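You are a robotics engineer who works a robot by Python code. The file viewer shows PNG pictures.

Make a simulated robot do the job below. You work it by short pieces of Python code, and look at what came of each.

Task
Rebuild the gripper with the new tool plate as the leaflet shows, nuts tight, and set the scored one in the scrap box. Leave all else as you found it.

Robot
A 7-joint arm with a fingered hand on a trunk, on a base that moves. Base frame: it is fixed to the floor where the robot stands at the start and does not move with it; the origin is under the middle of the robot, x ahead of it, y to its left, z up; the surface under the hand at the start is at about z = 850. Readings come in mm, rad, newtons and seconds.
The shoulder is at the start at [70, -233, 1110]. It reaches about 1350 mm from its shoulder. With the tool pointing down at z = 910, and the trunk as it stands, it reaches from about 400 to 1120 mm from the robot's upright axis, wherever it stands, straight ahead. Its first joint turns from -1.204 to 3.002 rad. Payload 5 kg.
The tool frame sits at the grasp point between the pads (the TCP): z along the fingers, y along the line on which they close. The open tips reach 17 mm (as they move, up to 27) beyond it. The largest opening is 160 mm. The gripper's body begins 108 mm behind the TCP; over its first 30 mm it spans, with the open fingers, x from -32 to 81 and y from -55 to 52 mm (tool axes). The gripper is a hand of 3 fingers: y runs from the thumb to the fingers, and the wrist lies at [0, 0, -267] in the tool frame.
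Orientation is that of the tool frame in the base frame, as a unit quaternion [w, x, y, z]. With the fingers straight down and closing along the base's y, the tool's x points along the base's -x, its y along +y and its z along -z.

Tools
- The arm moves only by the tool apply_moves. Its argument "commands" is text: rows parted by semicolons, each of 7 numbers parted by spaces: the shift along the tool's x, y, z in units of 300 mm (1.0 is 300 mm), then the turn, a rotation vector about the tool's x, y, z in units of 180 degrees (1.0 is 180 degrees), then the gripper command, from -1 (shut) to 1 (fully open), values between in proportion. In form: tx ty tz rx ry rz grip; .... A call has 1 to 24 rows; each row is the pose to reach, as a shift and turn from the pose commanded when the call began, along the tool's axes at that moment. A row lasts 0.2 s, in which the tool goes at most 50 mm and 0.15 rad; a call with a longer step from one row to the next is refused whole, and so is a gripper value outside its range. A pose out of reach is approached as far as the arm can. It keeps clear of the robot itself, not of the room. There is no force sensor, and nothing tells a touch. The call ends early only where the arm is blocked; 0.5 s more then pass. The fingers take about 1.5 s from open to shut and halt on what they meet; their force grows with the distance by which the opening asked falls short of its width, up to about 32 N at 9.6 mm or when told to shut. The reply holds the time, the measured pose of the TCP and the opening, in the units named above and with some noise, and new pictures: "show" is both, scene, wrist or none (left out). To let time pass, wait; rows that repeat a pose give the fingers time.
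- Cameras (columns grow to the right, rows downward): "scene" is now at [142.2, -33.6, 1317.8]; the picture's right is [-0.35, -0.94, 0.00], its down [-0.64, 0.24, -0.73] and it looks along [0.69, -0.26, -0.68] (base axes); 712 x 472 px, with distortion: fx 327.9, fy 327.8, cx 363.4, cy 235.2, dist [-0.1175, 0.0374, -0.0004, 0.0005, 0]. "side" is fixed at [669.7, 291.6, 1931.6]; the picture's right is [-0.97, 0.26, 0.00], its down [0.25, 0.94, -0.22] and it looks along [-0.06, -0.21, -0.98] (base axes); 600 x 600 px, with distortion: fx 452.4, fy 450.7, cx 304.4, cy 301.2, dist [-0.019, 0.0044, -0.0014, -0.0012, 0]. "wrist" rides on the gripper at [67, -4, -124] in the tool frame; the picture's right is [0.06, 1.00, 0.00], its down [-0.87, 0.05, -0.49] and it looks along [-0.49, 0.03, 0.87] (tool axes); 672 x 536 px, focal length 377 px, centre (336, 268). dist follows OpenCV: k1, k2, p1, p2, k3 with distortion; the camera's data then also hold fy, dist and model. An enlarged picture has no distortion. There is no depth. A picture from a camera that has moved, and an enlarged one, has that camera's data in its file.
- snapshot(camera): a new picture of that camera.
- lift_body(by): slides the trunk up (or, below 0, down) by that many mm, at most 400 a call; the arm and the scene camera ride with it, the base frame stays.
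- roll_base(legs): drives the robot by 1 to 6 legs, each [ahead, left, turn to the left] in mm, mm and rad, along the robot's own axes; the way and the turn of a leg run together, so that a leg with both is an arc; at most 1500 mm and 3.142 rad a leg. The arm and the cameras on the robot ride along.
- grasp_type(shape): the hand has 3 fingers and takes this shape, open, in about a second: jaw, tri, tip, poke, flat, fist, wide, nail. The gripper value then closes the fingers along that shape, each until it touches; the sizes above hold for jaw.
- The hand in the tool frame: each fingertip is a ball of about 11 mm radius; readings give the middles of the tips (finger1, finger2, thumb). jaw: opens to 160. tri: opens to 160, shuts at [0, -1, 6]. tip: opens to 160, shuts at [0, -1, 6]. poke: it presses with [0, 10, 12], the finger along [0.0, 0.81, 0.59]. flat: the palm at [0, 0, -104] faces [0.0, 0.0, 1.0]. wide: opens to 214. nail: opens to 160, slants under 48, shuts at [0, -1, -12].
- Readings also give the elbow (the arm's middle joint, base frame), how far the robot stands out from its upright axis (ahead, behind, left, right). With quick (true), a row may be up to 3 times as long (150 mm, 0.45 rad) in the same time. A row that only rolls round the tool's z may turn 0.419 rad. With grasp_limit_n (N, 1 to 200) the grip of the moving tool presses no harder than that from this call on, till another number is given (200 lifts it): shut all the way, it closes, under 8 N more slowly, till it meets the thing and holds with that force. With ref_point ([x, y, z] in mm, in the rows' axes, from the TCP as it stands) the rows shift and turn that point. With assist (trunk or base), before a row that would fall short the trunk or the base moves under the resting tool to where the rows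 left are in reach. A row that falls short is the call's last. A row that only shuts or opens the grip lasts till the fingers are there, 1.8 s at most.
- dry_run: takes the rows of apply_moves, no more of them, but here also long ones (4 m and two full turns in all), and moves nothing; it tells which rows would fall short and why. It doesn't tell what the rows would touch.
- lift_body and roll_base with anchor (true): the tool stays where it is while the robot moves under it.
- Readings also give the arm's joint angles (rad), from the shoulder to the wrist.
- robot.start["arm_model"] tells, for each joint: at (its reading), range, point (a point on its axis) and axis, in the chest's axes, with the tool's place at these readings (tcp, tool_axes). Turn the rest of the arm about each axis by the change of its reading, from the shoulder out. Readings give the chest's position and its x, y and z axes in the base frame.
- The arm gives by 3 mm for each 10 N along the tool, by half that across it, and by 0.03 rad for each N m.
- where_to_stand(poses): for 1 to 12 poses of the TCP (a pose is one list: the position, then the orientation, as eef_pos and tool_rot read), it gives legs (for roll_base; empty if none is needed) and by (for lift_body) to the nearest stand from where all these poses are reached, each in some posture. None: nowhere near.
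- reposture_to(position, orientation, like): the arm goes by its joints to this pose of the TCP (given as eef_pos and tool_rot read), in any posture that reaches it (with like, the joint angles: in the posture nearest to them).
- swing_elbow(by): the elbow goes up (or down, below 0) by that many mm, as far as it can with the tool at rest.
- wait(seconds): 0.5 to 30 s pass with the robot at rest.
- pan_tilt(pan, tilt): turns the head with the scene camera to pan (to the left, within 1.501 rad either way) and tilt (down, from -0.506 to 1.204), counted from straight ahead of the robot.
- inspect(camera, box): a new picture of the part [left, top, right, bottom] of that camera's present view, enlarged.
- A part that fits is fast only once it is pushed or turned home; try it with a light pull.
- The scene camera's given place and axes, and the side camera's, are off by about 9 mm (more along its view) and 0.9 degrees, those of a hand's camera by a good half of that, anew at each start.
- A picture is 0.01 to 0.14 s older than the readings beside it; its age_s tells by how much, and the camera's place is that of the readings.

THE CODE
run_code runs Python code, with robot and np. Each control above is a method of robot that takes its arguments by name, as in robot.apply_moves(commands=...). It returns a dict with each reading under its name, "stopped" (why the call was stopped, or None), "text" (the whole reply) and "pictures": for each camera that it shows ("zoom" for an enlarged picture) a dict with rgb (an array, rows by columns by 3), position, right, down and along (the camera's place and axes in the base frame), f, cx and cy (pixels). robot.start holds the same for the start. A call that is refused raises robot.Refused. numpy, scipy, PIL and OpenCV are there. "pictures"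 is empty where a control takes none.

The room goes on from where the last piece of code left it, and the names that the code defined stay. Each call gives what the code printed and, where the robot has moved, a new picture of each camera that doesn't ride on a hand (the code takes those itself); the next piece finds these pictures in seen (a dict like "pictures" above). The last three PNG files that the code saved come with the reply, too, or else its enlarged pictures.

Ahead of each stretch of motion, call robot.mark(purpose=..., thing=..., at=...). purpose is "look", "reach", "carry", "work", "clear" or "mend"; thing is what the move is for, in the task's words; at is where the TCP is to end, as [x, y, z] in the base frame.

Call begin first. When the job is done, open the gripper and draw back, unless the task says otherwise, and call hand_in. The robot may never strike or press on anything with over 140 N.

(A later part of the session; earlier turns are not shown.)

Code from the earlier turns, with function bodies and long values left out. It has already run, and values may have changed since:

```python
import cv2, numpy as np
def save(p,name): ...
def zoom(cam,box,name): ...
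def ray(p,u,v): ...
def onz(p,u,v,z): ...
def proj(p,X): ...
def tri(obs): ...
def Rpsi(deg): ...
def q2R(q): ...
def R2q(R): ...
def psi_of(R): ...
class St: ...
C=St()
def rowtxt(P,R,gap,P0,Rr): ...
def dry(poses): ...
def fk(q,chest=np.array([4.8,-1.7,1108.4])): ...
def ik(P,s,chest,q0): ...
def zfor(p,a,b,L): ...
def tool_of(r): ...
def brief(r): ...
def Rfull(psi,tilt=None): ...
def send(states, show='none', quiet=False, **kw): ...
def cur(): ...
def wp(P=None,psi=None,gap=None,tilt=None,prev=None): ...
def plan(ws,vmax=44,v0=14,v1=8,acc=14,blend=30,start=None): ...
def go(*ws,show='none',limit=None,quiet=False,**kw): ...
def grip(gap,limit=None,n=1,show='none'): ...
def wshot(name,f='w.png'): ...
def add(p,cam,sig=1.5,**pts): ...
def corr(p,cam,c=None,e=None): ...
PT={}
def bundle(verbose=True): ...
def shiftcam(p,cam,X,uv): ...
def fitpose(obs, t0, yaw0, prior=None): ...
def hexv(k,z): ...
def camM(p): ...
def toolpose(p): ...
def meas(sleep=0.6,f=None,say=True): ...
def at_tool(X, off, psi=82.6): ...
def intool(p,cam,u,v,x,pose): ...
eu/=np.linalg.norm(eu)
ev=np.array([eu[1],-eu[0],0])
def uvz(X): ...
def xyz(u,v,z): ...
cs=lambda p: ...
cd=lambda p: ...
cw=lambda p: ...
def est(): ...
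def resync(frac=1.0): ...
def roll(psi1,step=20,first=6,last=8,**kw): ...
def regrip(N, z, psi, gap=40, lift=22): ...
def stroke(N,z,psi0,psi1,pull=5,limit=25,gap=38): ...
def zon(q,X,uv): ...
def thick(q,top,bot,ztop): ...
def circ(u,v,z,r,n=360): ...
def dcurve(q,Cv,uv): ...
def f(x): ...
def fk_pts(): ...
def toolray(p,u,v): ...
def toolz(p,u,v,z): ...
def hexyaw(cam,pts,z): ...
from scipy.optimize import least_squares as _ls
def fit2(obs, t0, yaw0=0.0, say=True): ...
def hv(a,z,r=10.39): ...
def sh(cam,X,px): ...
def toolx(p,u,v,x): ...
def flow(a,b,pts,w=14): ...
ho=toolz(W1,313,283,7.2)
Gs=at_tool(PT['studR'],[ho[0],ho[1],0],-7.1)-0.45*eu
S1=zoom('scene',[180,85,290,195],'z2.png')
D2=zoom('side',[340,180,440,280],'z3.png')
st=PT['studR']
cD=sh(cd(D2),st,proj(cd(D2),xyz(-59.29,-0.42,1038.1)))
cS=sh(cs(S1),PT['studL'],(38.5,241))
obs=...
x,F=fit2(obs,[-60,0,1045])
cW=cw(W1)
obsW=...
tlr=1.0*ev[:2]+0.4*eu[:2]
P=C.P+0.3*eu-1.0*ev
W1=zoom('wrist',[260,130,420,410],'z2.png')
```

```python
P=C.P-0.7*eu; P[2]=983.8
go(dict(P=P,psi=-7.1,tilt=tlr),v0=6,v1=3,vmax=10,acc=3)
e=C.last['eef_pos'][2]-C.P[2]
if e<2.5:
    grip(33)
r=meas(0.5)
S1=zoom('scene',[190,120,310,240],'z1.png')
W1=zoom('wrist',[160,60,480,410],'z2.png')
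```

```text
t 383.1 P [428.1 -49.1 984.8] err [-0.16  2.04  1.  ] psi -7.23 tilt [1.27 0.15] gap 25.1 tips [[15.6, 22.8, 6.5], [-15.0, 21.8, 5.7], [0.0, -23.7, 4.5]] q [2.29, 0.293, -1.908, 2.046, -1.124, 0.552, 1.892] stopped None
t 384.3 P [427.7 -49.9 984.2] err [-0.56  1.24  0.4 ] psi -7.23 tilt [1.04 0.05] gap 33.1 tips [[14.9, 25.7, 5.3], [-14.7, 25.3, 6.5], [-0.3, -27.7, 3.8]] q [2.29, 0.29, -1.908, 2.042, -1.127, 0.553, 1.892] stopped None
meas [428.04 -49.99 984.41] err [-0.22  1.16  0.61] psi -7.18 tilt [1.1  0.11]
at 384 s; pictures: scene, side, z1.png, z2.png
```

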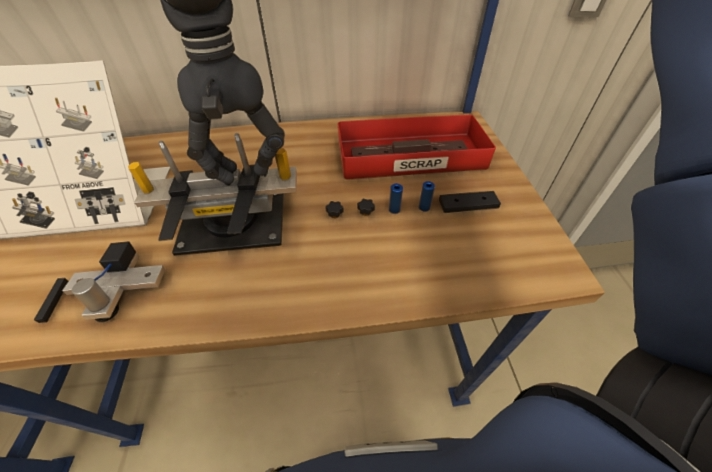

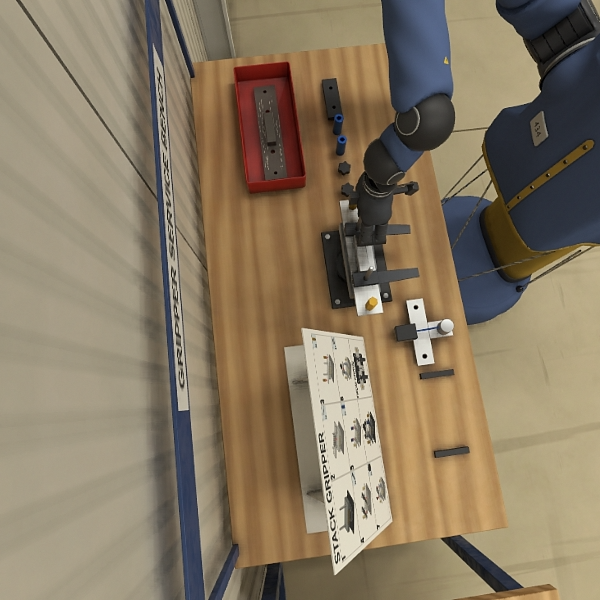

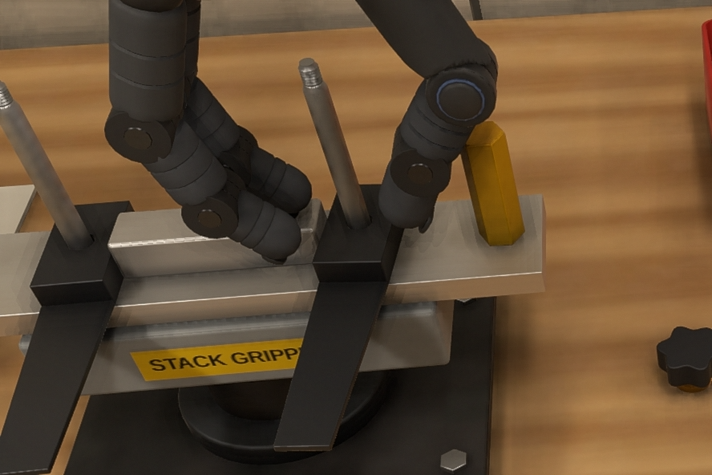

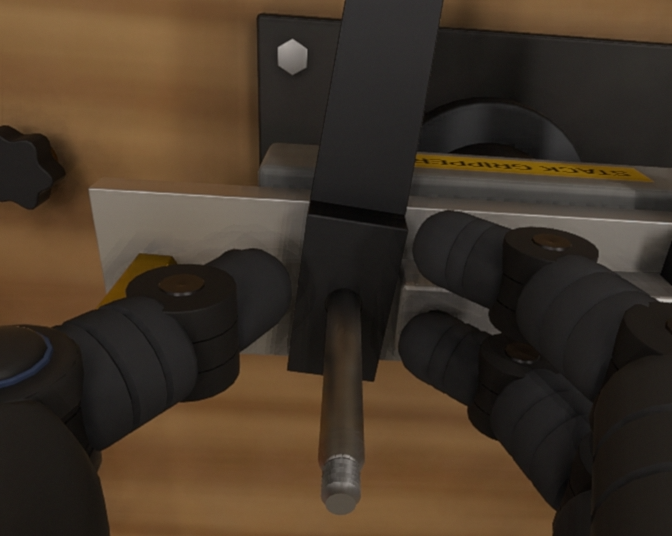

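```python
cS=sh(cs(S1),PT['studR'],(307,62)); cW=sh(cw(W1),PT['studR'],(341,503))
obs=[(cS,(14.7,-27.5,13.7),(313,263)),(cS,(-14.7,-27.5,13.7),(382,261)),(cS,(11,-124.7,2.2),(274,446)),(cS,(-11,-124.7,2.2),(334,447)),
(cW,(-14.7,-27.5,13.7),(307,214)),(cW,(14.7,-27.5,13.7),(407,228)),(cW,(-14.7,27.5,13.7),(287,370)),(cW,(14.7,27.5,13.7),(374,380))]
x,F=fit2(obs,[-60,0,944.5]); print(F([0,-124.7,2.2]))
L1=zoom('scene',[68,175,128,230],'z1.png')
```

```text
pos [-60.26  -0.44 944.47] lean u,v [-0.4  0.1] yaw 5.6 rms mm 0.31 max 0.62
[ -48.2  -124.55  946.96]
at 384 s; pictures: z1.png
```

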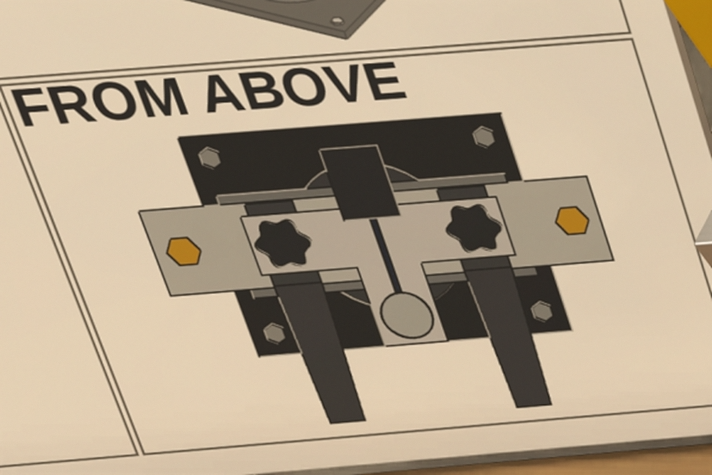

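```python
robot.mark(purpose="work",thing="right finger",at=list(xyz(-67,-85,952)))
P0=C.P.copy()
go(dict(P=P0+[0,0,5],psi=-7.1,gap=33,tilt=[0,0]),dict(P=xyz(-58,-50,989),psi=-7.1,gap=36),dict(P=xyz(-53,-85,985),psi=-7.1,gap=42),dict(P=xyz(-53,-85,952),psi=-7.1,gap=42),v0=5,v1=5,vmax=16,acc=5,blend=5)
fy=np.mean([t[1] for t in C.last['fingertips'][:2]]); ue=uvz(np.array(C.last['eef_pos']))[0]-uvz(C.P)[0]
ut=-60.2+12.5+11-fy-ue; print(fy,ue,ut)
go(dict(P=xyz(ut+0.5,-85,952),psi=-7.1,gap=42),v0=3,v1=2,vmax=4,acc=2)
r=meas(0.4)
S1=zoom('scene',[150,140,310,260],'z1.png')
W1=zoom('wrist',[200,120,480,470],'z2.png')
```

```text
t 386.6 P [356.9 -32.4 952.4] err [-1.07  2.06  0.4 ] psi -6.65 tilt [ 0.11 -0.01] gap 41.0 tips [[14.6, 31.2, 5.3], [-14.9, 30.7, 7.1], [0.0, -32.5, 5.2]] q [2.269, 0.253, -1.854, 2.18, -1.094, 0.492, 2.066] stopped None
30.95 1.9155287757983785 -69.56552877579838
t 387.8 P [356.2 -50.  952.1] err [0.21 0.41 0.1 ] psi -6.65 tilt [ 0.23 -0.01] gap 41.5 tips [[14.6, 31.2, 5.3], [-14.9, 30.7, 7.1], [0.0, -32.5, 5.2]] q [2.269, 0.283, -1.857, 2.201, -1.1, 0.489, 2.056] stopped None
meas [357.   -49.03 951.53] err [ 1.01  1.38 -0.47] psi -6.75 tilt [ 0.34 -0.04]
at 388 s; pictures: scene, side, z1.png, z2.png
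```

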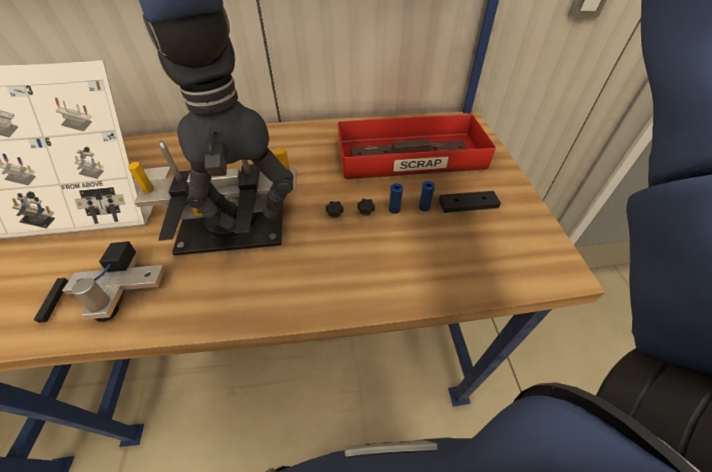

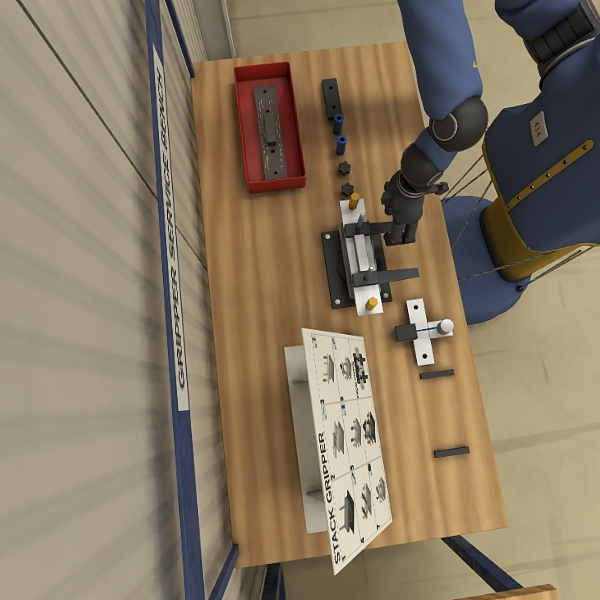

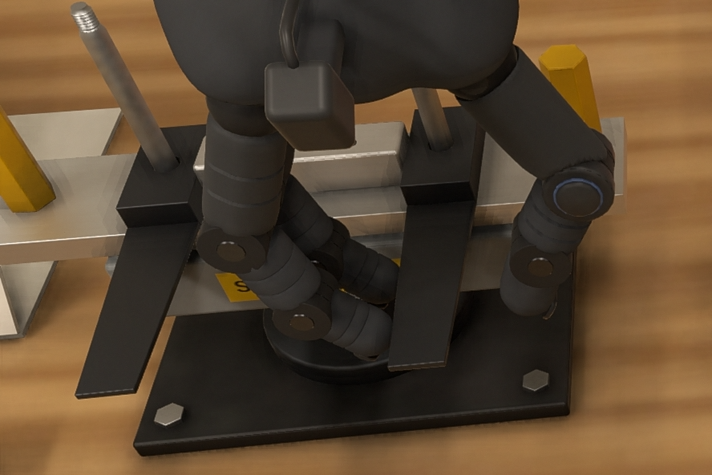

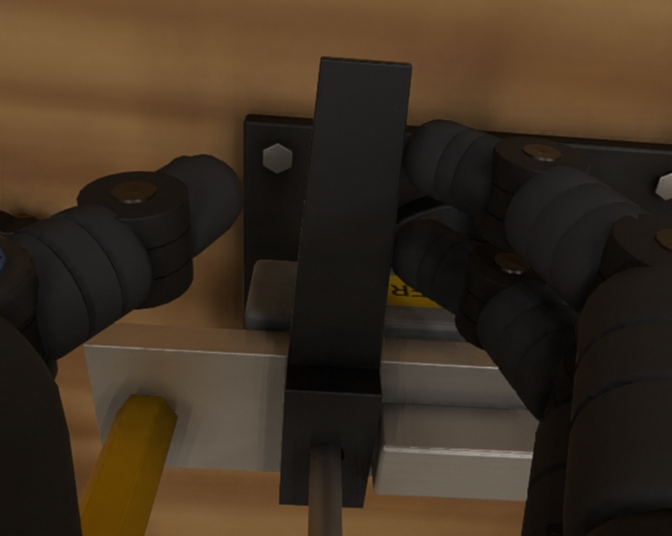

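```python
cS=sh(cs(S1),PT['studL'],(79.5,6)); cW=cw(W1)
print('tip',[uvz(onz(cS,a,b,946.7)).round(1) for a,b in [(389,367),(445,364),(76,394),(136,389)]])
print('block',[uvz(onz(cS,a,b,958.2)).round(1) for a,b in [(402,185),(471,181),(116,209),(187,203)]])
print('wrist',[uvz(onz(cW,a,b,z)).round(1) for a,b,z in [(320,59,946.7),(411,66,946.7),(284,389,958.2),(382,395,958.2),(279,503,958.2),(363,507,958.2),(85,345,944.5)]])
Z1=zoom('scene',[320,170,440,230],'z1.png')
Z2=zoom('side',[300,108,392,200],'z2.png')
```

```text
tip [array([ -48.5, -124.4,  946.7]), array([ -70.1, -125.6,  946.7]), array([  69.1, -123.5,  946.7]), array([  46.9, -123.8,  946.7])]
block [array([-45.1, -27. , 958.2]), array([-74.8, -27.9, 958.2]), array([ 74.2, -28. , 958.2]), array([ 45. , -27.7, 958.2])]
wrist [array([ -70.1, -123.8,  946.7]), array([ -48.6, -123.7,  946.7]), array([-74.5, -28. , 958.2]), array([-44.9, -27.6, 958.2]), array([-74.4,  26.9, 958.2]), array([-45. ,  27.1, 958.2]), array([-138.3,  -28.6,  944.5])]
at 388 s; pictures: z1.png, z2.png
```

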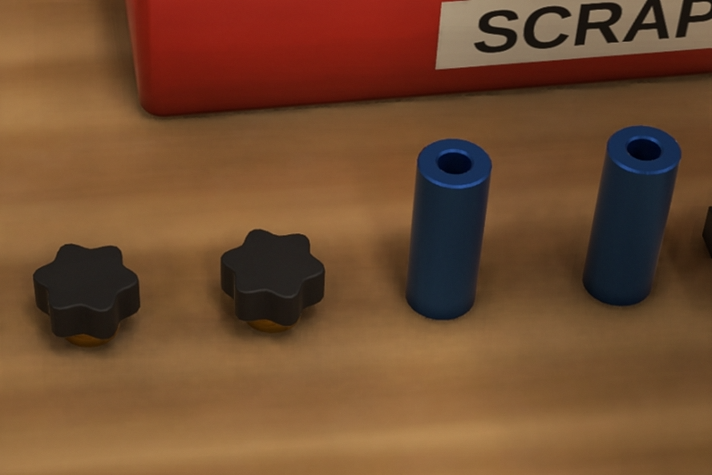

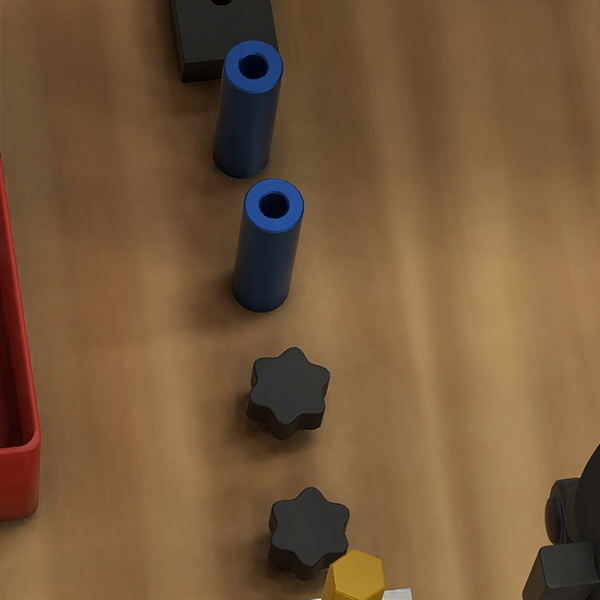

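```python
PT['s1']=tri([(cs(Z1),454.5,162),(cd(Z2),274,205)])[0]; PT['s2']=tri([(cs(Z1),644,149),(cd(Z2),254,66)])[0]
print(uvz(PT['s1']),uvz(PT['s2']))
NZ=(Z1,Z2)
robot.mark(purpose="clear",thing="right finger",at=list(xyz(-63,-88,1000)))
G=at_tool(PT['s1'],[0.3,2.6,0],82.9)
robot.mark(purpose="reach",thing="blue spacer",at=[G[0],G[1],895])
go(dict(P=xyz(-63,-86,960),psi=-7.1,gap=42),dict(P=xyz(-63,-90,1005),psi=-3,gap=42),dict(P=xyz(-240,-75,1020),psi=50,gap=42),dict(P=np.r_[G[:2],985],psi=82.9,gap=42),dict(P=np.r_[G[:2],935],psi=82.9,gap=42),v0=6,v1=6,blend=12)
r=meas(0.4)
W1=zoom('wrist',[280,160,400,280],'z1.png')
S1=zoom('scene',[120,130,320,260],'z2.png')
```

```text
[-322.46   -8.68  906.85] [-384.11   -9.94  906.8 ]
t 391.6 P [ 402.4 -310.7  934. ] err [-0.6   0.62 -1.  ] psi 82.87 tilt [ 0.14 -0.33] gap 41.5 tips [[14.6, 31.2, 5.3], [-14.9, 30.7, 7.1], [0.0, -32.5, 5.2]] q [2.393, 0.716, -2.161, 2.295, -1.175, 0.435, 0.04] stopped None
meas [ 402.54 -310.43  934.43] err [-0.46  0.89 -0.57] psi 82.85 tilt [ 0.27 -0.1 ]
at 392 s; pictures: scene, side, z1.png, z2.png
```

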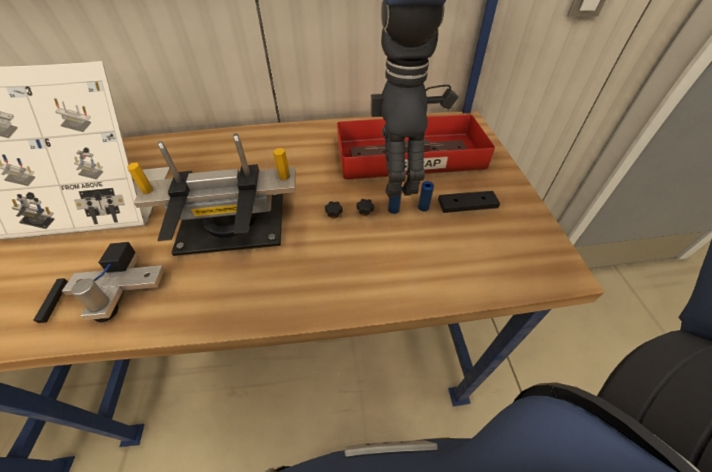

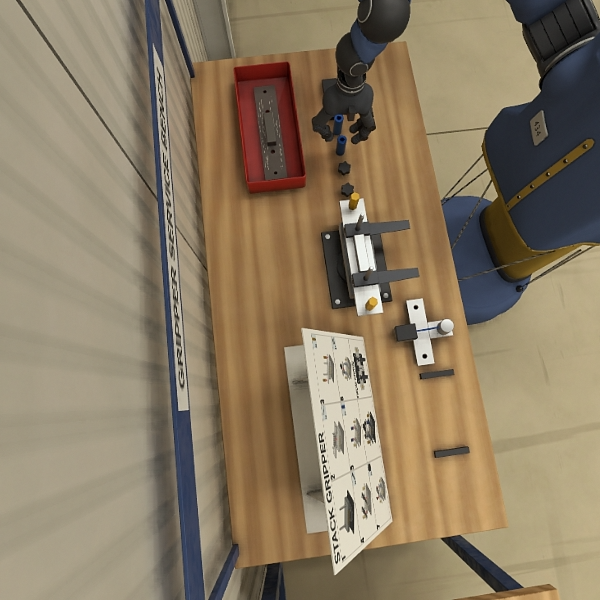

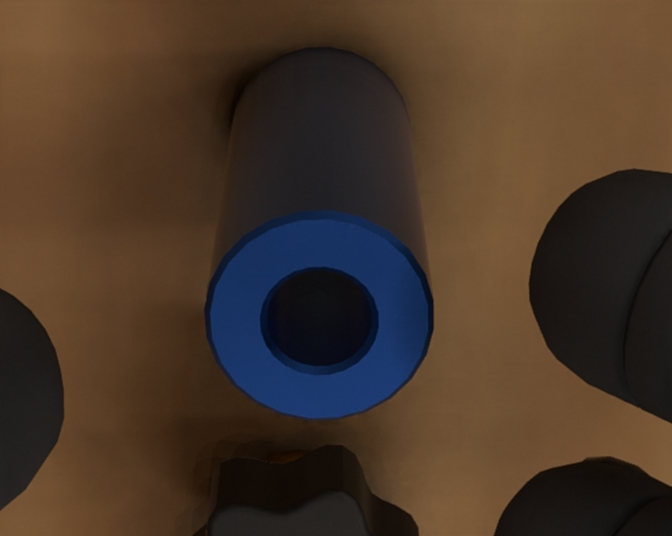

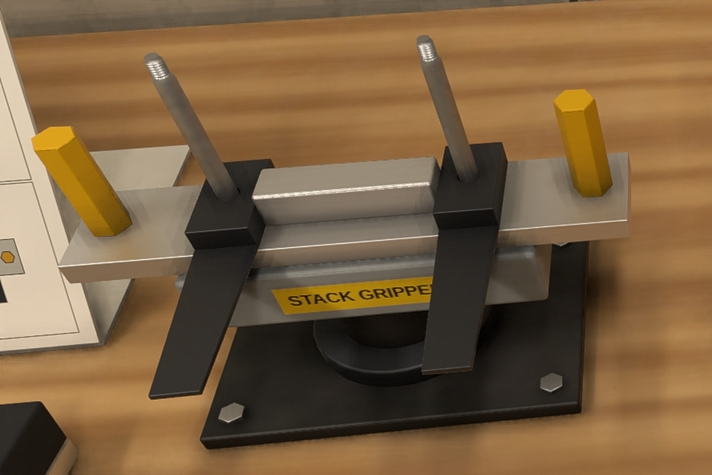

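```python
q=toolz(W1,319.5,319,934.2-908); print(q)
d=q-np.array([0.2,2.4,0]); d[2]=0
P=C.P+C.R@d; P[2]=895
go(dict(P=P,psi=82.9,gap=42),v0=8,v1=5,vmax=14)
grip(0,14)
r=meas(0.2)
W1=zoom('wrist',[270,170,410,330],'z1.png')
```

```text
[ 1.41  2.68 26.2 ]
t 392.9 P [ 403.1 -312.6  896.5] err [ 0.52 -0.12  1.5 ] psi 82.87 tilt [ 0.15 -0.17] gap 41.5 tips [[14.6, 31.2, 5.3], [-14.9, 30.7, 7.1], [0.0, -32.5, 5.2]] q [2.337, 0.714, -2.187, 2.309, -1.147, 0.36, 0.049] stopped None
t 394.4 P [ 403.3 -312.9  896.5] err [ 0.72 -0.42  1.5 ] psi 82.87 tilt [ 0.14 -0.33] gap 11.0 tips [[14.3, 14.9, 5.7], [-15.1, 15.1, 7.6], [0.1, -18.8, 5.0]] q [2.337, 0.714, -2.187, 2.309, -1.147, 0.36, 0.049] stopped None
meas [ 403.06 -312.61  895.19] err [ 0.48 -0.12  0.19] psi 82.93 tilt [ 0.23 -0.15]
at 394 s; pictures: scene, side, z1.png
```

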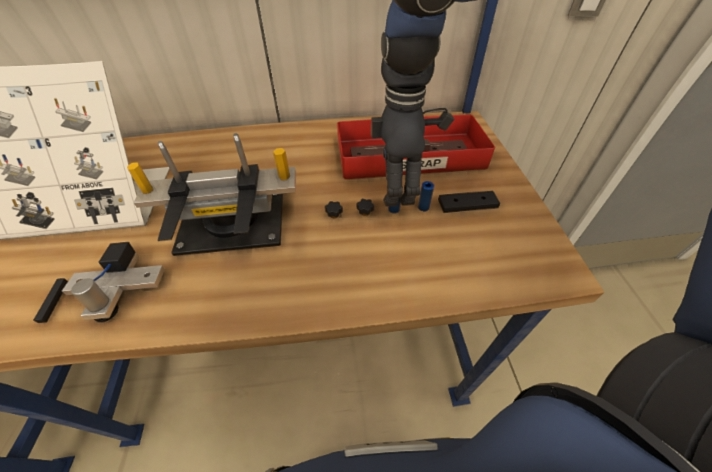

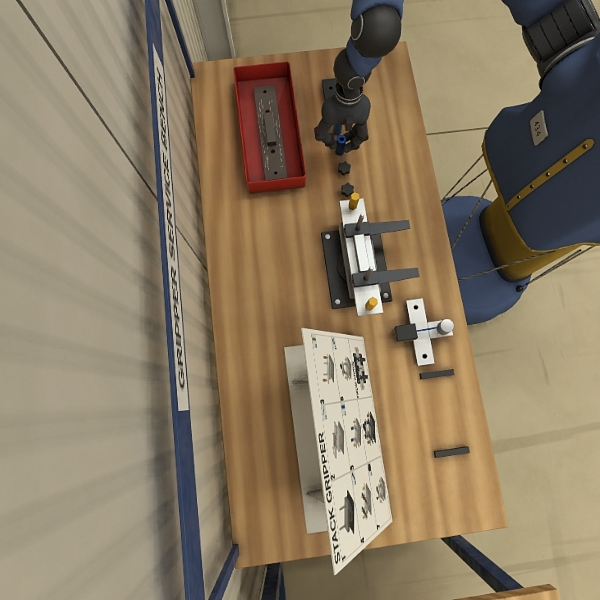

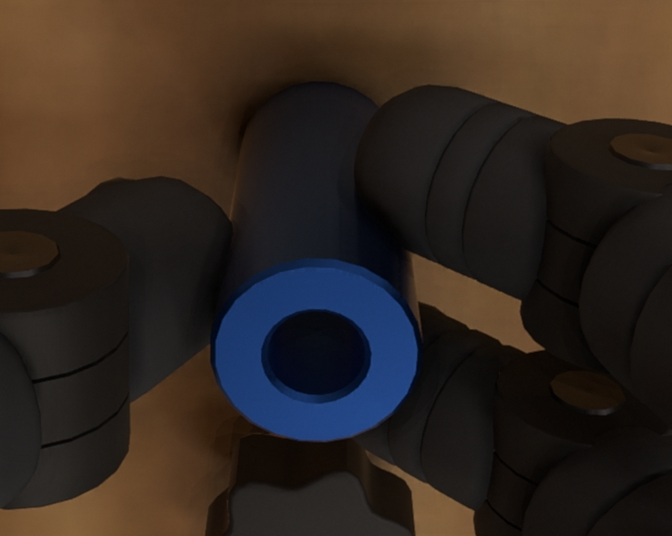

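```python
q=toolz(W1,316.5,355,896-908.2); qb=toolz(W1,316,82,896-848.3)-[12,0,0]; print(q,qb)
robot.mark(purpose="carry",thing="blue spacer",at=list(xyz(-60,2,1005.5)))
Gs=at_tool(PT['studR'],[qb[0],qb[1],0],82.9)
go(dict(P=C.P+[0,0,90],psi=82.9),dict(P=xyz(-200,-2,1100),psi=82.9),dict(P=np.r_[Gs[:2],1112],psi=82.9),dict(P=np.r_[Gs[:2],1092],psi=82.9),v0=6,v1=4,acc=8,vmax=36,blend=18)
r=meas(0.5)
W1=zoom('wrist',[270,130,410,330],'z1.png')
S1=zoom('scene',[205,90,265,150],'z2.png')
D1=zoom('side',[342,185,387,230],'z3.png')
print(proj(cd(D1),PT['studR']),proj(cs(S1),PT['studR']),proj(cw(W1),PT['studR']))
```

```text
[  0.75   2.01 -12.2 ] [-0.49  0.81 47.7 ]
t 398.2 P [ 442.   -52.3 1092.2] err [-0.18  0.17  0.2 ] psi 82.87 tilt [ 0.14 -0.33] gap 11.0 tips [[14.3, 14.9, 5.7], [-14.6, 13.6, 6.7], [0.9, -18.6, 4.2]] q [2.438, 0.278, -1.913, 1.929, -1.187, 0.74, 0.208] stopped None
meas [ 441.64  -52.23 1091.21] err [-0.53  0.24 -0.79] psi 82.89 tilt [ 0.08 -0.12]
[268.39 391.97] [376.72 345.67] [313.97 221.17]
at 398 s; pictures: scene, side, z1.png, z2.png, z3.png
```

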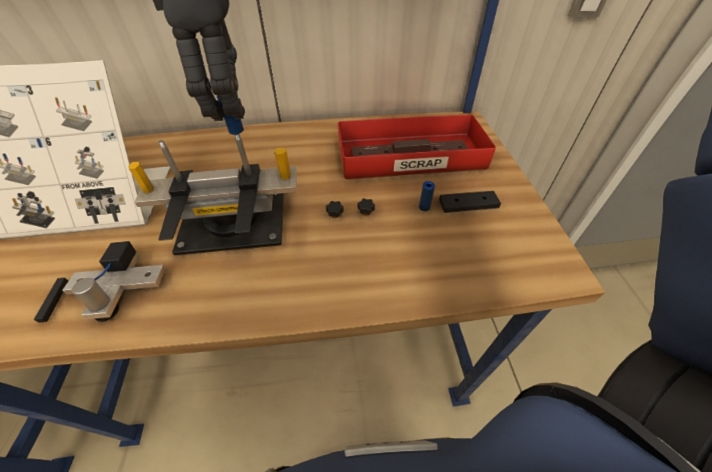

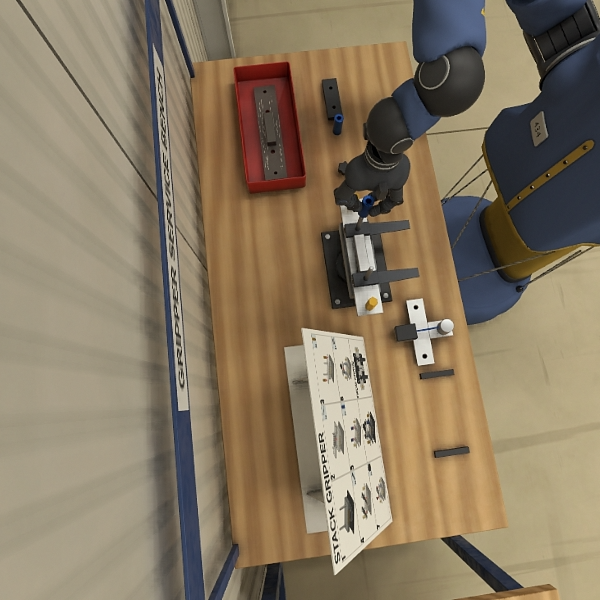

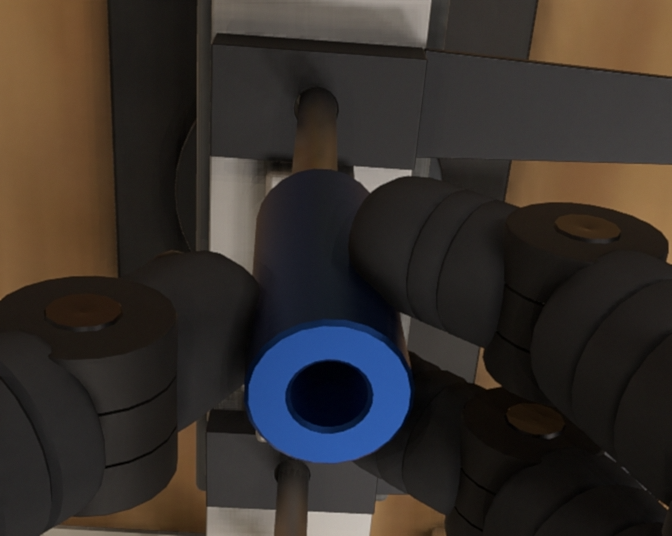

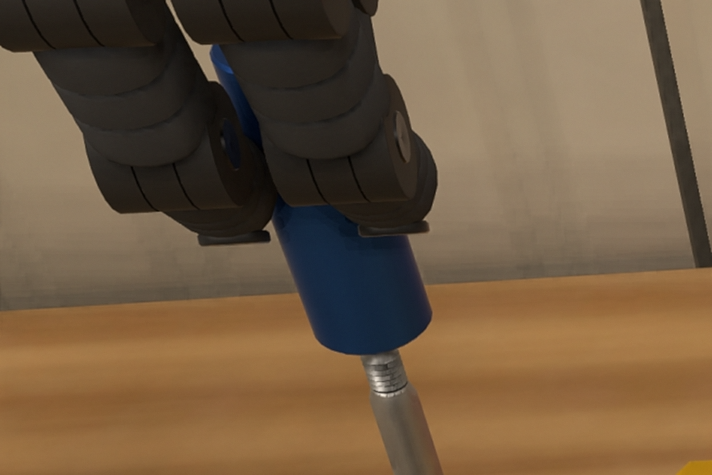

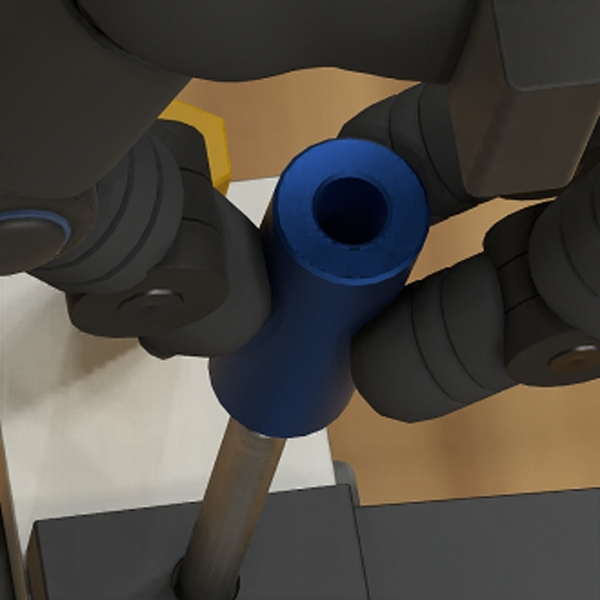

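```python
def fitcyl(rims,tops,t0,L=60.,R=12.):
    def f(x):
        c=x[:3]; n=np.array([np.tan(np.radians(x[3])),np.tan(np.radians(x[4])),1.]); n/=np.linalg.norm(n); o=[]
        for cam,px in rims:
            A=uvz(onz(cam,px[0],px[1],c[2])); B=uvz(onz(cam,px[0],px[1],c[2]+10)); d=B-A
            X=A+d*np.dot(c-A,n)/np.dot(d,n); o.append((np.linalg.norm(X-c)-R)*0.7)
        for cam,px in tops:
            X=xyz(*(c+n*L)); o+=list((proj(cam,X)-px)*np.linalg.norm(X-np.array(cam['position']))/cam['f'])
        return np.array(o)
    s=_ls(f,np.r_[t0,0,0]); print('bottom',s.x[:3].round(2),'lean u,v',s.x[3:].round(2),'res',s.fun.round(1)); return s.x
st=PT['studR']
cD=sh(cd(D1),st,proj(cd(D1),xyz(-59.29,-0.42,1038.1)))
print('scene stud axis',[proj(cs(S1),st-[0,0,k]) for k in (0,10,30)])
print('wrist stud base',proj(cw(W1),st-[0,0,80]))
cS=cs(S1); cW=cw(W1)
rims=[(cD,p) for p in [(210,368),(222,406),(255,432),(285,437),(322,426),(345,403)]]+[(cS,p) for p in [(315,335),(335,351),(368,355),(405,344),(428,325)]]
tops=[(cD,(352,211))]
x=fitcyl(rims+[(cW,p) for p in [(321,169),(280,183),(355,179)]],tops+[(cW,(329,395))],[-60,0,1044])
```

```text
scene stud axis [array([376.72, 345.67]), array([390.55, 387.92]), array([416.99, 468.74])]
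wrist stud base [318.39 107.25]
bottom [ -61.51   -1.29 1044.56] lean u,v [ 0.73 -1.77] res [-0.2 -0.1 -0.2 -0.4 -0.6 -0.6  0.1  0.1  0.4 -0.  -0.3 -0.4 -0.3 -0.5 -0.1 -0.3  0.1  0.4]
at 398 s; pictures: none, as the robot has not moved
```

```python
tls=1.8*eu[:2]+0.7*ev[:2]
P=C.P+0.9*eu+2.6*ev
go(dict(P=P+[0,0,-3],psi=82.9,tilt=tls),dict(P=P+[0,0,-27],psi=82.9,tilt=tls),v0=3,v1=5,vmax=5,acc=2,blend=2)
r=meas(0.3)
W1=zoom('wrist',[270,130,410,330],'z1.png')
S1=zoom('scene',[210,105,270,165],'z2.png')
```

```text
t 400.1 P [ 442.8  -52.2 1065. ] err [-2.07 -0.3   0.  ] psi 82.79 tilt [0.85 1.81] gap 11.1 tips [[14.3, 14.9, 5.7], [-14.6, 13.6, 6.7], [0.9, -18.6, 4.2]] q [2.398, 0.283, -1.927, 1.934, -1.157, 0.728, 0.218] stopped None
meas [ 444.14  -51.79 1064.  ] err [-0.73  0.11 -1.  ] psi 82.83 tilt [0.99 1.83]
at 400 s; pictures: scene, side, z1.png, z2.png
```

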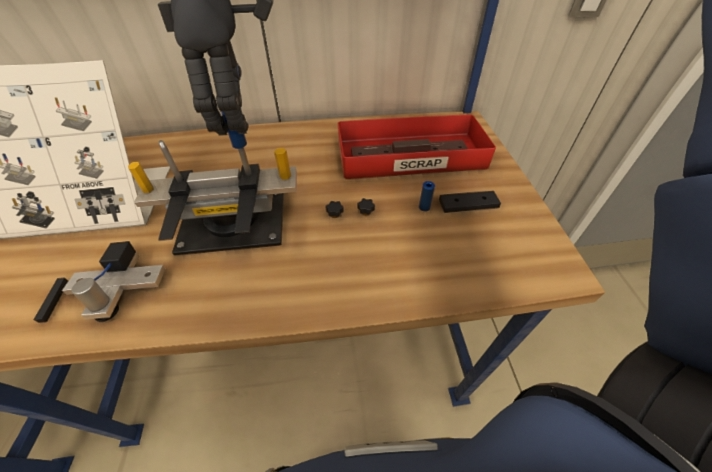

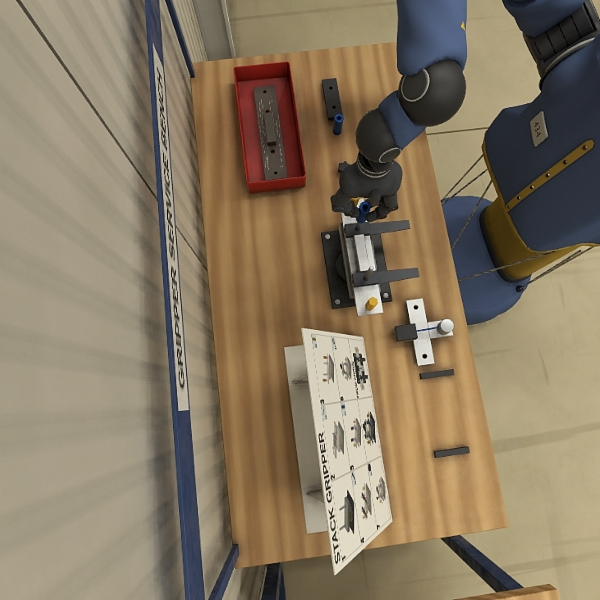

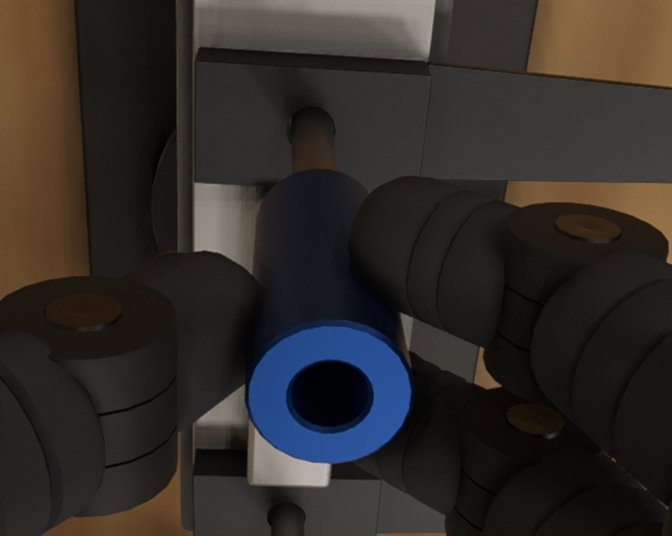

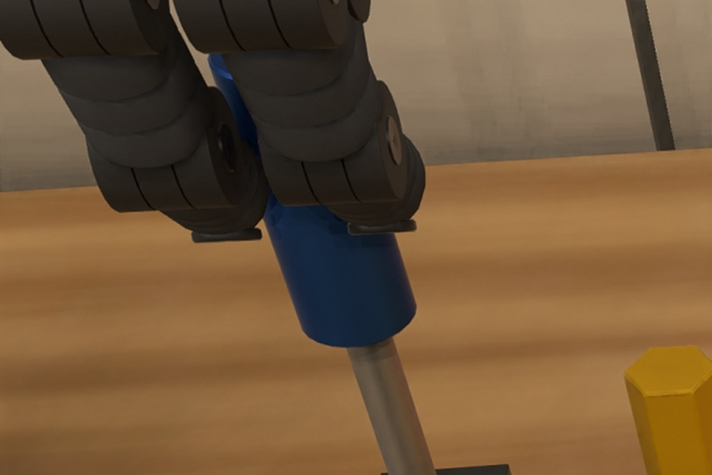

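```python
P=C.P+0.4*ev+0.3*eu; P[2]=1004.8
go(dict(P=P,psi=82.9,tilt=tls),v0=6,v1=3,vmax=10,acc=3)
r=meas(0.3)
W1=zoom('wrist',[270,130,410,330],'z1.png')
S1=zoom('scene',[210,130,280,200],'z2.png')
```

```text
t 402.2 P [ 443.6  -50.6 1005.7] err [-1.7   1.05  0.9 ] psi 82.88 tilt [1.  1.8] gap 11.1 tips [[14.3, 14.9, 5.7], [-14.6, 13.6, 6.7], [-0.2, -16.3, 4.6]] q [2.328, 0.279, -1.946, 1.979, -1.115, 0.632, 0.264] stopped None
meas [ 444.56  -50.88 1004.57] err [-0.74  0.78 -0.23] psi 82.89 tilt [1.04 1.92]
at 402 s; pictures: scene, side, z1.png, z2.png
```

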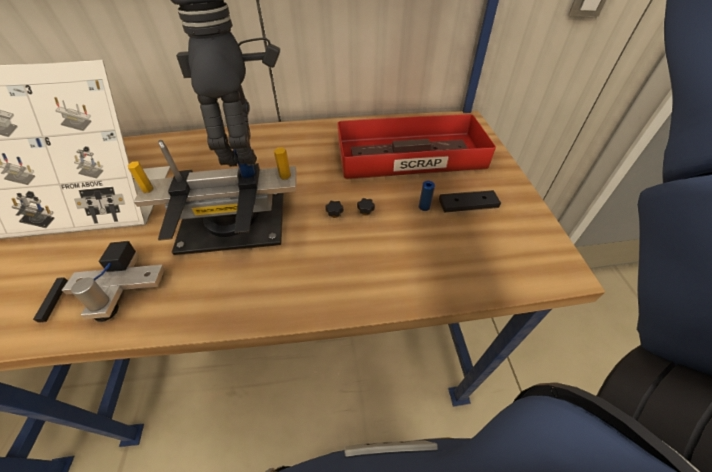

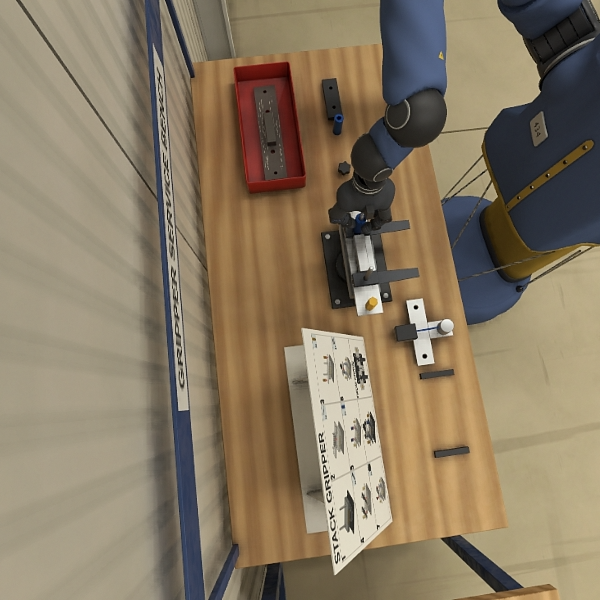

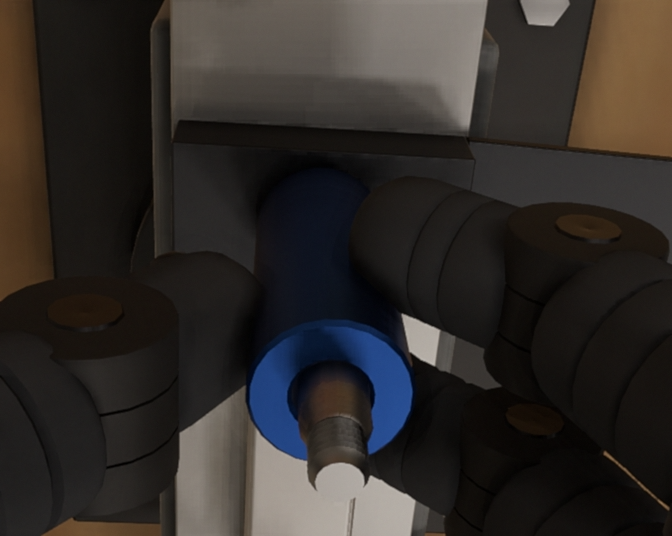

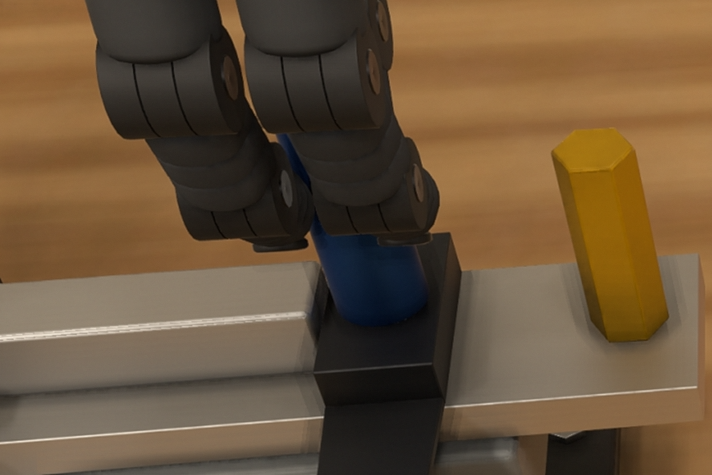

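```python
robot.mark(purpose="clear",thing="blue spacer",at=list(C.P+[0,0,65]))
grip(40)
G=at_tool(PT['s2'],[-0.7,2.2,0],82.9)
robot.mark(purpose="reach",thing="second blue spacer",at=[G[0],G[1],895])
P0=C.P.copy()
go(dict(P=P0+[0,0,70],psi=82.9,gap=42,tilt=[0,0]),dict(P=xyz(-260,-6,1050),psi=82.9,gap=42),dict(P=np.r_[G[:2],985],psi=82.9,gap=42),dict(P=np.r_[G[:2],895],psi=82.9,gap=42),v0=8,v1=4,acc=9,blend=14)
grip(0,14)
r=meas(0.2)
W1=zoom('wrist',[270,170,410,330],'z1.png')
S1=zoom('scene',[210,120,290,200],'z2.png')
```

```text
t 403.5 P [ 445.4  -50.4 1004.4] err [ 0.1   1.25 -0.4 ] psi 82.88 tilt [1.  1.8] gap 41.1 tips [[15.1, 31.8, 6.5], [-14.4, 30.1, 5.7], [0.6, -32.3, 4.7]] q [2.327, 0.279, -1.946, 1.979, -1.115, 0.63, 0.264] stopped None
t 407.1 P [ 392.6 -371.7  893.5] err [-1.01  1.58 -1.5 ] psi 82.94 tilt [ 0.08 -0.09] gap 42.6 tips [[14.9, 32.4, 6.1], [-15.2, 31.1, 5.8], [0.2, -33.4, 5.2]] q [2.374, 0.833, -2.232, 2.328, -1.204, 0.347, -0.059] stopped None
t 408.8 P [ 392.6 -371.7  893.8] err [-1.01  1.58 -1.2 ] psi 82.94 tilt [ 0.07 -0.25] gap 12.8 tips [[14.2, 20.5, 6.0], [-14.9, 15.9, 6.1], [0.9, -17.3, 5.2]] q [2.374, 0.833, -2.232, 2.328, -1.204, 0.347, -0.059] stopped None
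meas [ 393.96 -372.24  893.48] err [ 0.34  1.05 -1.52] psi 82.85 tilt [ 0.32 -0.15]
at 409 s; pictures: scene, side, z1.png, z2.png
```

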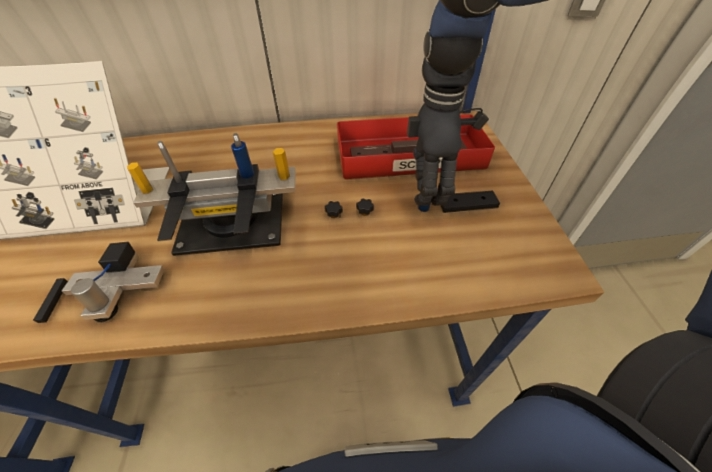

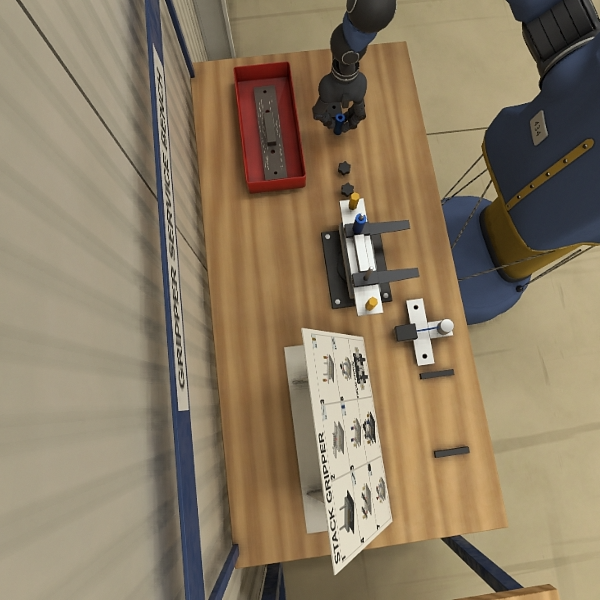

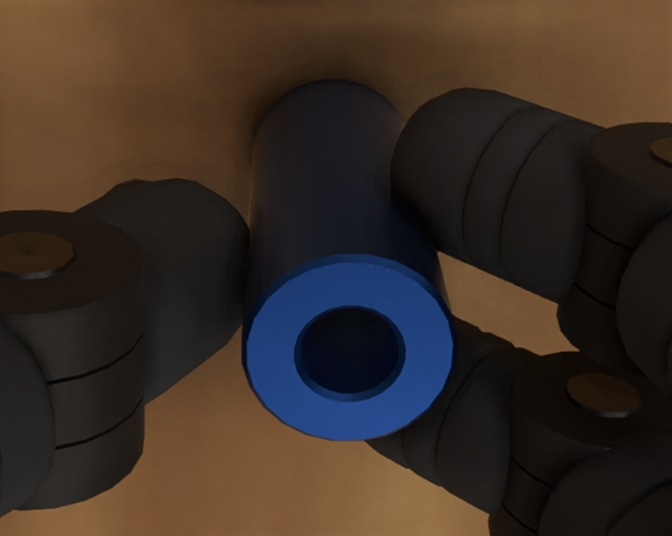

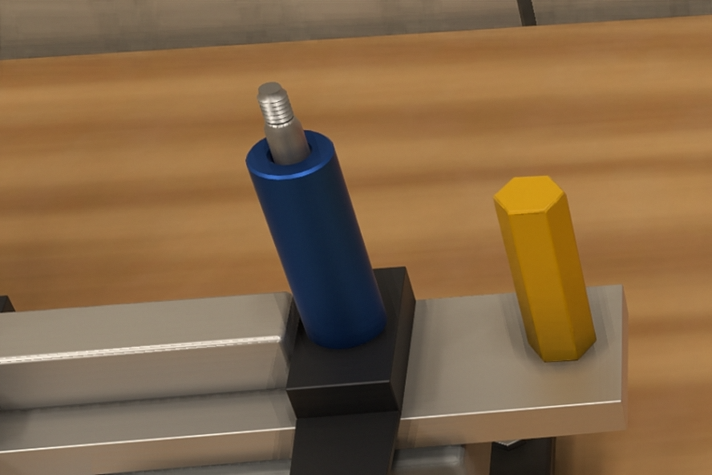

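```python
q=toolz(W1,349.5,352,893.7-908.2); qb=toolz(W1,334,79,893.7-848.3)-[12,0,0]; print(q,qb)
robot.mark(purpose="carry",thing="second blue spacer",at=list(xyz(60,4,1003.5)))
ly=np.degrees((q[1]-qb[1])/60)+0.5; lx=np.degrees((q[0]-qb[0])/60); print(ly,lx)
tls=ly*eu[:2]-min(lx,0.7)*ev[:2]*0
ax=qb+(q-qb)*(qb[2]/60)   # axis at TCP level
Gs=at_tool(PT['studL'],[qb[0],ax[1],0],82.9)
go(dict(P=C.P+[0,0,90],psi=82.9),dict(P=xyz(-190,0,1105),psi=82.9,tilt=tls*.5),dict(P=np.r_[Gs[:2],1110],psi=82.9,tilt=tls),dict(P=np.r_[Gs[:2],1090],psi=82.9,tilt=tls),v0=6,v1=4,acc=8,vmax=36,blend=16)
r=meas(0.5)
W1=zoom('wrist',[270,130,410,330],'z1.png')
S1=zoom('scene',[125,100,185,160],'z2.png')
D1=zoom('side',[350,240,395,285],'z3.png')
print(proj(cd(D1),PT['studL']),proj(cs(S1),PT['studL']),proj(cw(W1),PT['studL']))
```

```text
[  2.78   5.49 -14.5 ] [ 0.94  3.36 45.4 ]
2.534670255139088 1.7569390819748316
t 413.5 P [ 461.9   68.8 1091.4] err [0.53 1.36 1.4 ] psi 83.19 tilt [0.46 2.24] gap 11.7 tips [[14.2, 20.5, 6.0], [-15.5, 15.5, 5.9], [0.4, -14.4, 4.2]] q [2.393, 0.068, -1.897, 1.703, -1.176, 0.812, 0.208] stopped None
meas [ 461.78   68.62 1090.74] err [0.41 1.18 0.74] psi 83.13 tilt [0.43 2.34]
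[284.22 372.71] [412.54 324.08] [328.69 210.5 ]
at 413 s; pictures: scene, side, z1.png, z2.png, z3.png
```

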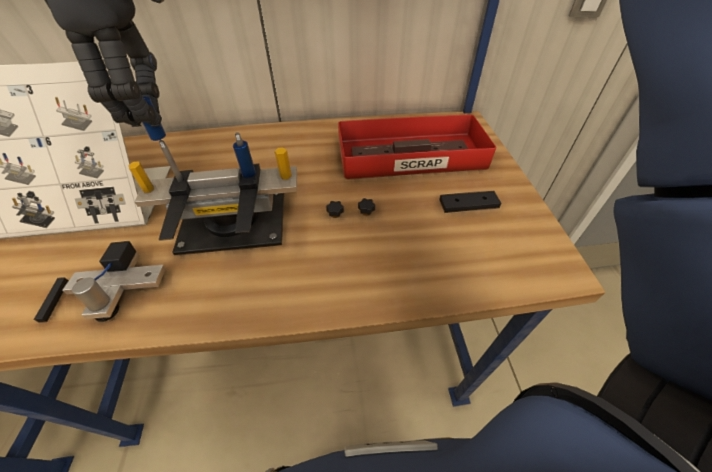

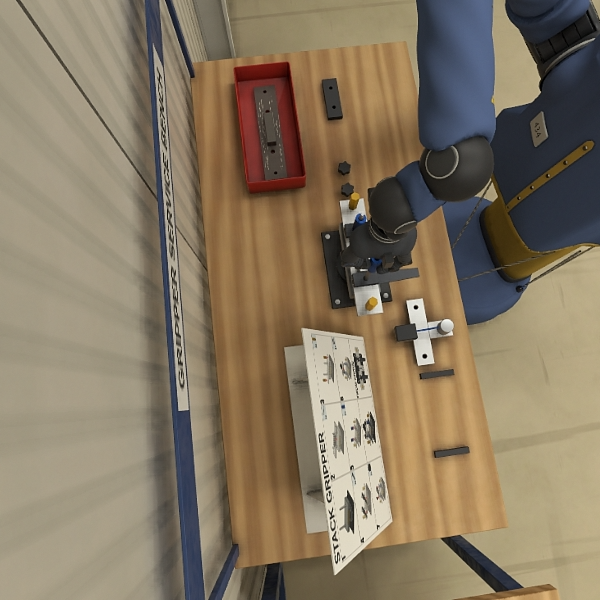

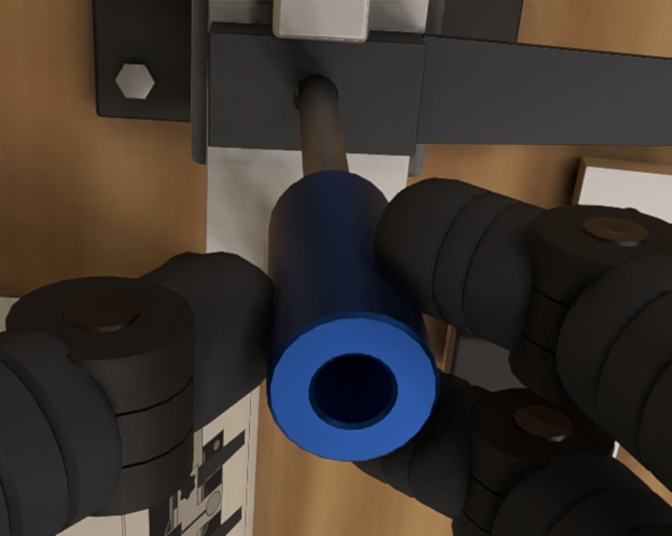

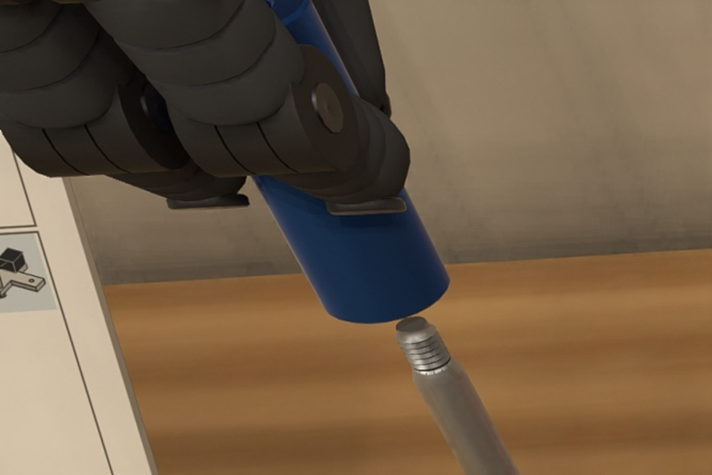

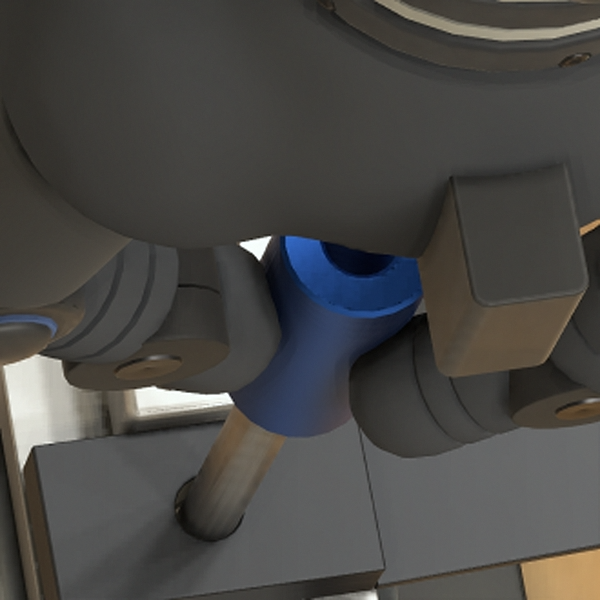

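```python
st=PT['studL']
cD=sh(cd(D1),st,proj(cd(D1),xyz(60.05,-0.3,1038.1))); cS=sh(cs(S1),st,(411.5,324.5)); cW=cw(W1)
print('wrist stud base',proj(cW,st-[0,0,80]))
rims=[(cD,p) for p in [(234,403),(255,424),(297,437),(335,428)]]+[(cS,p) for p in [(329,311),(345,320),(378,323),(415,314),(440,298),(449,282)]]+[(cW,p) for p in [(333,171),(295,184),(370,183)]]
x=fitcyl(rims,[(cD,(358,242)),(cW,(353,389))],[60,0,1046])
```

```text
wrist stud base [316.14  97.69]
bottom [  61.01   -0.19 1046.  ] lean u,v [-1.11  0.1 ] res [-0.2 -0.1 -0.2 -0.2 -0.4 -0.3  0.1  0.1 -0.2 -0.3 -0.2 -0.4 -0.2  0.3 -0.7 -0.4  0.7]
at 413 s; pictures: none, as the robot has not moved
```

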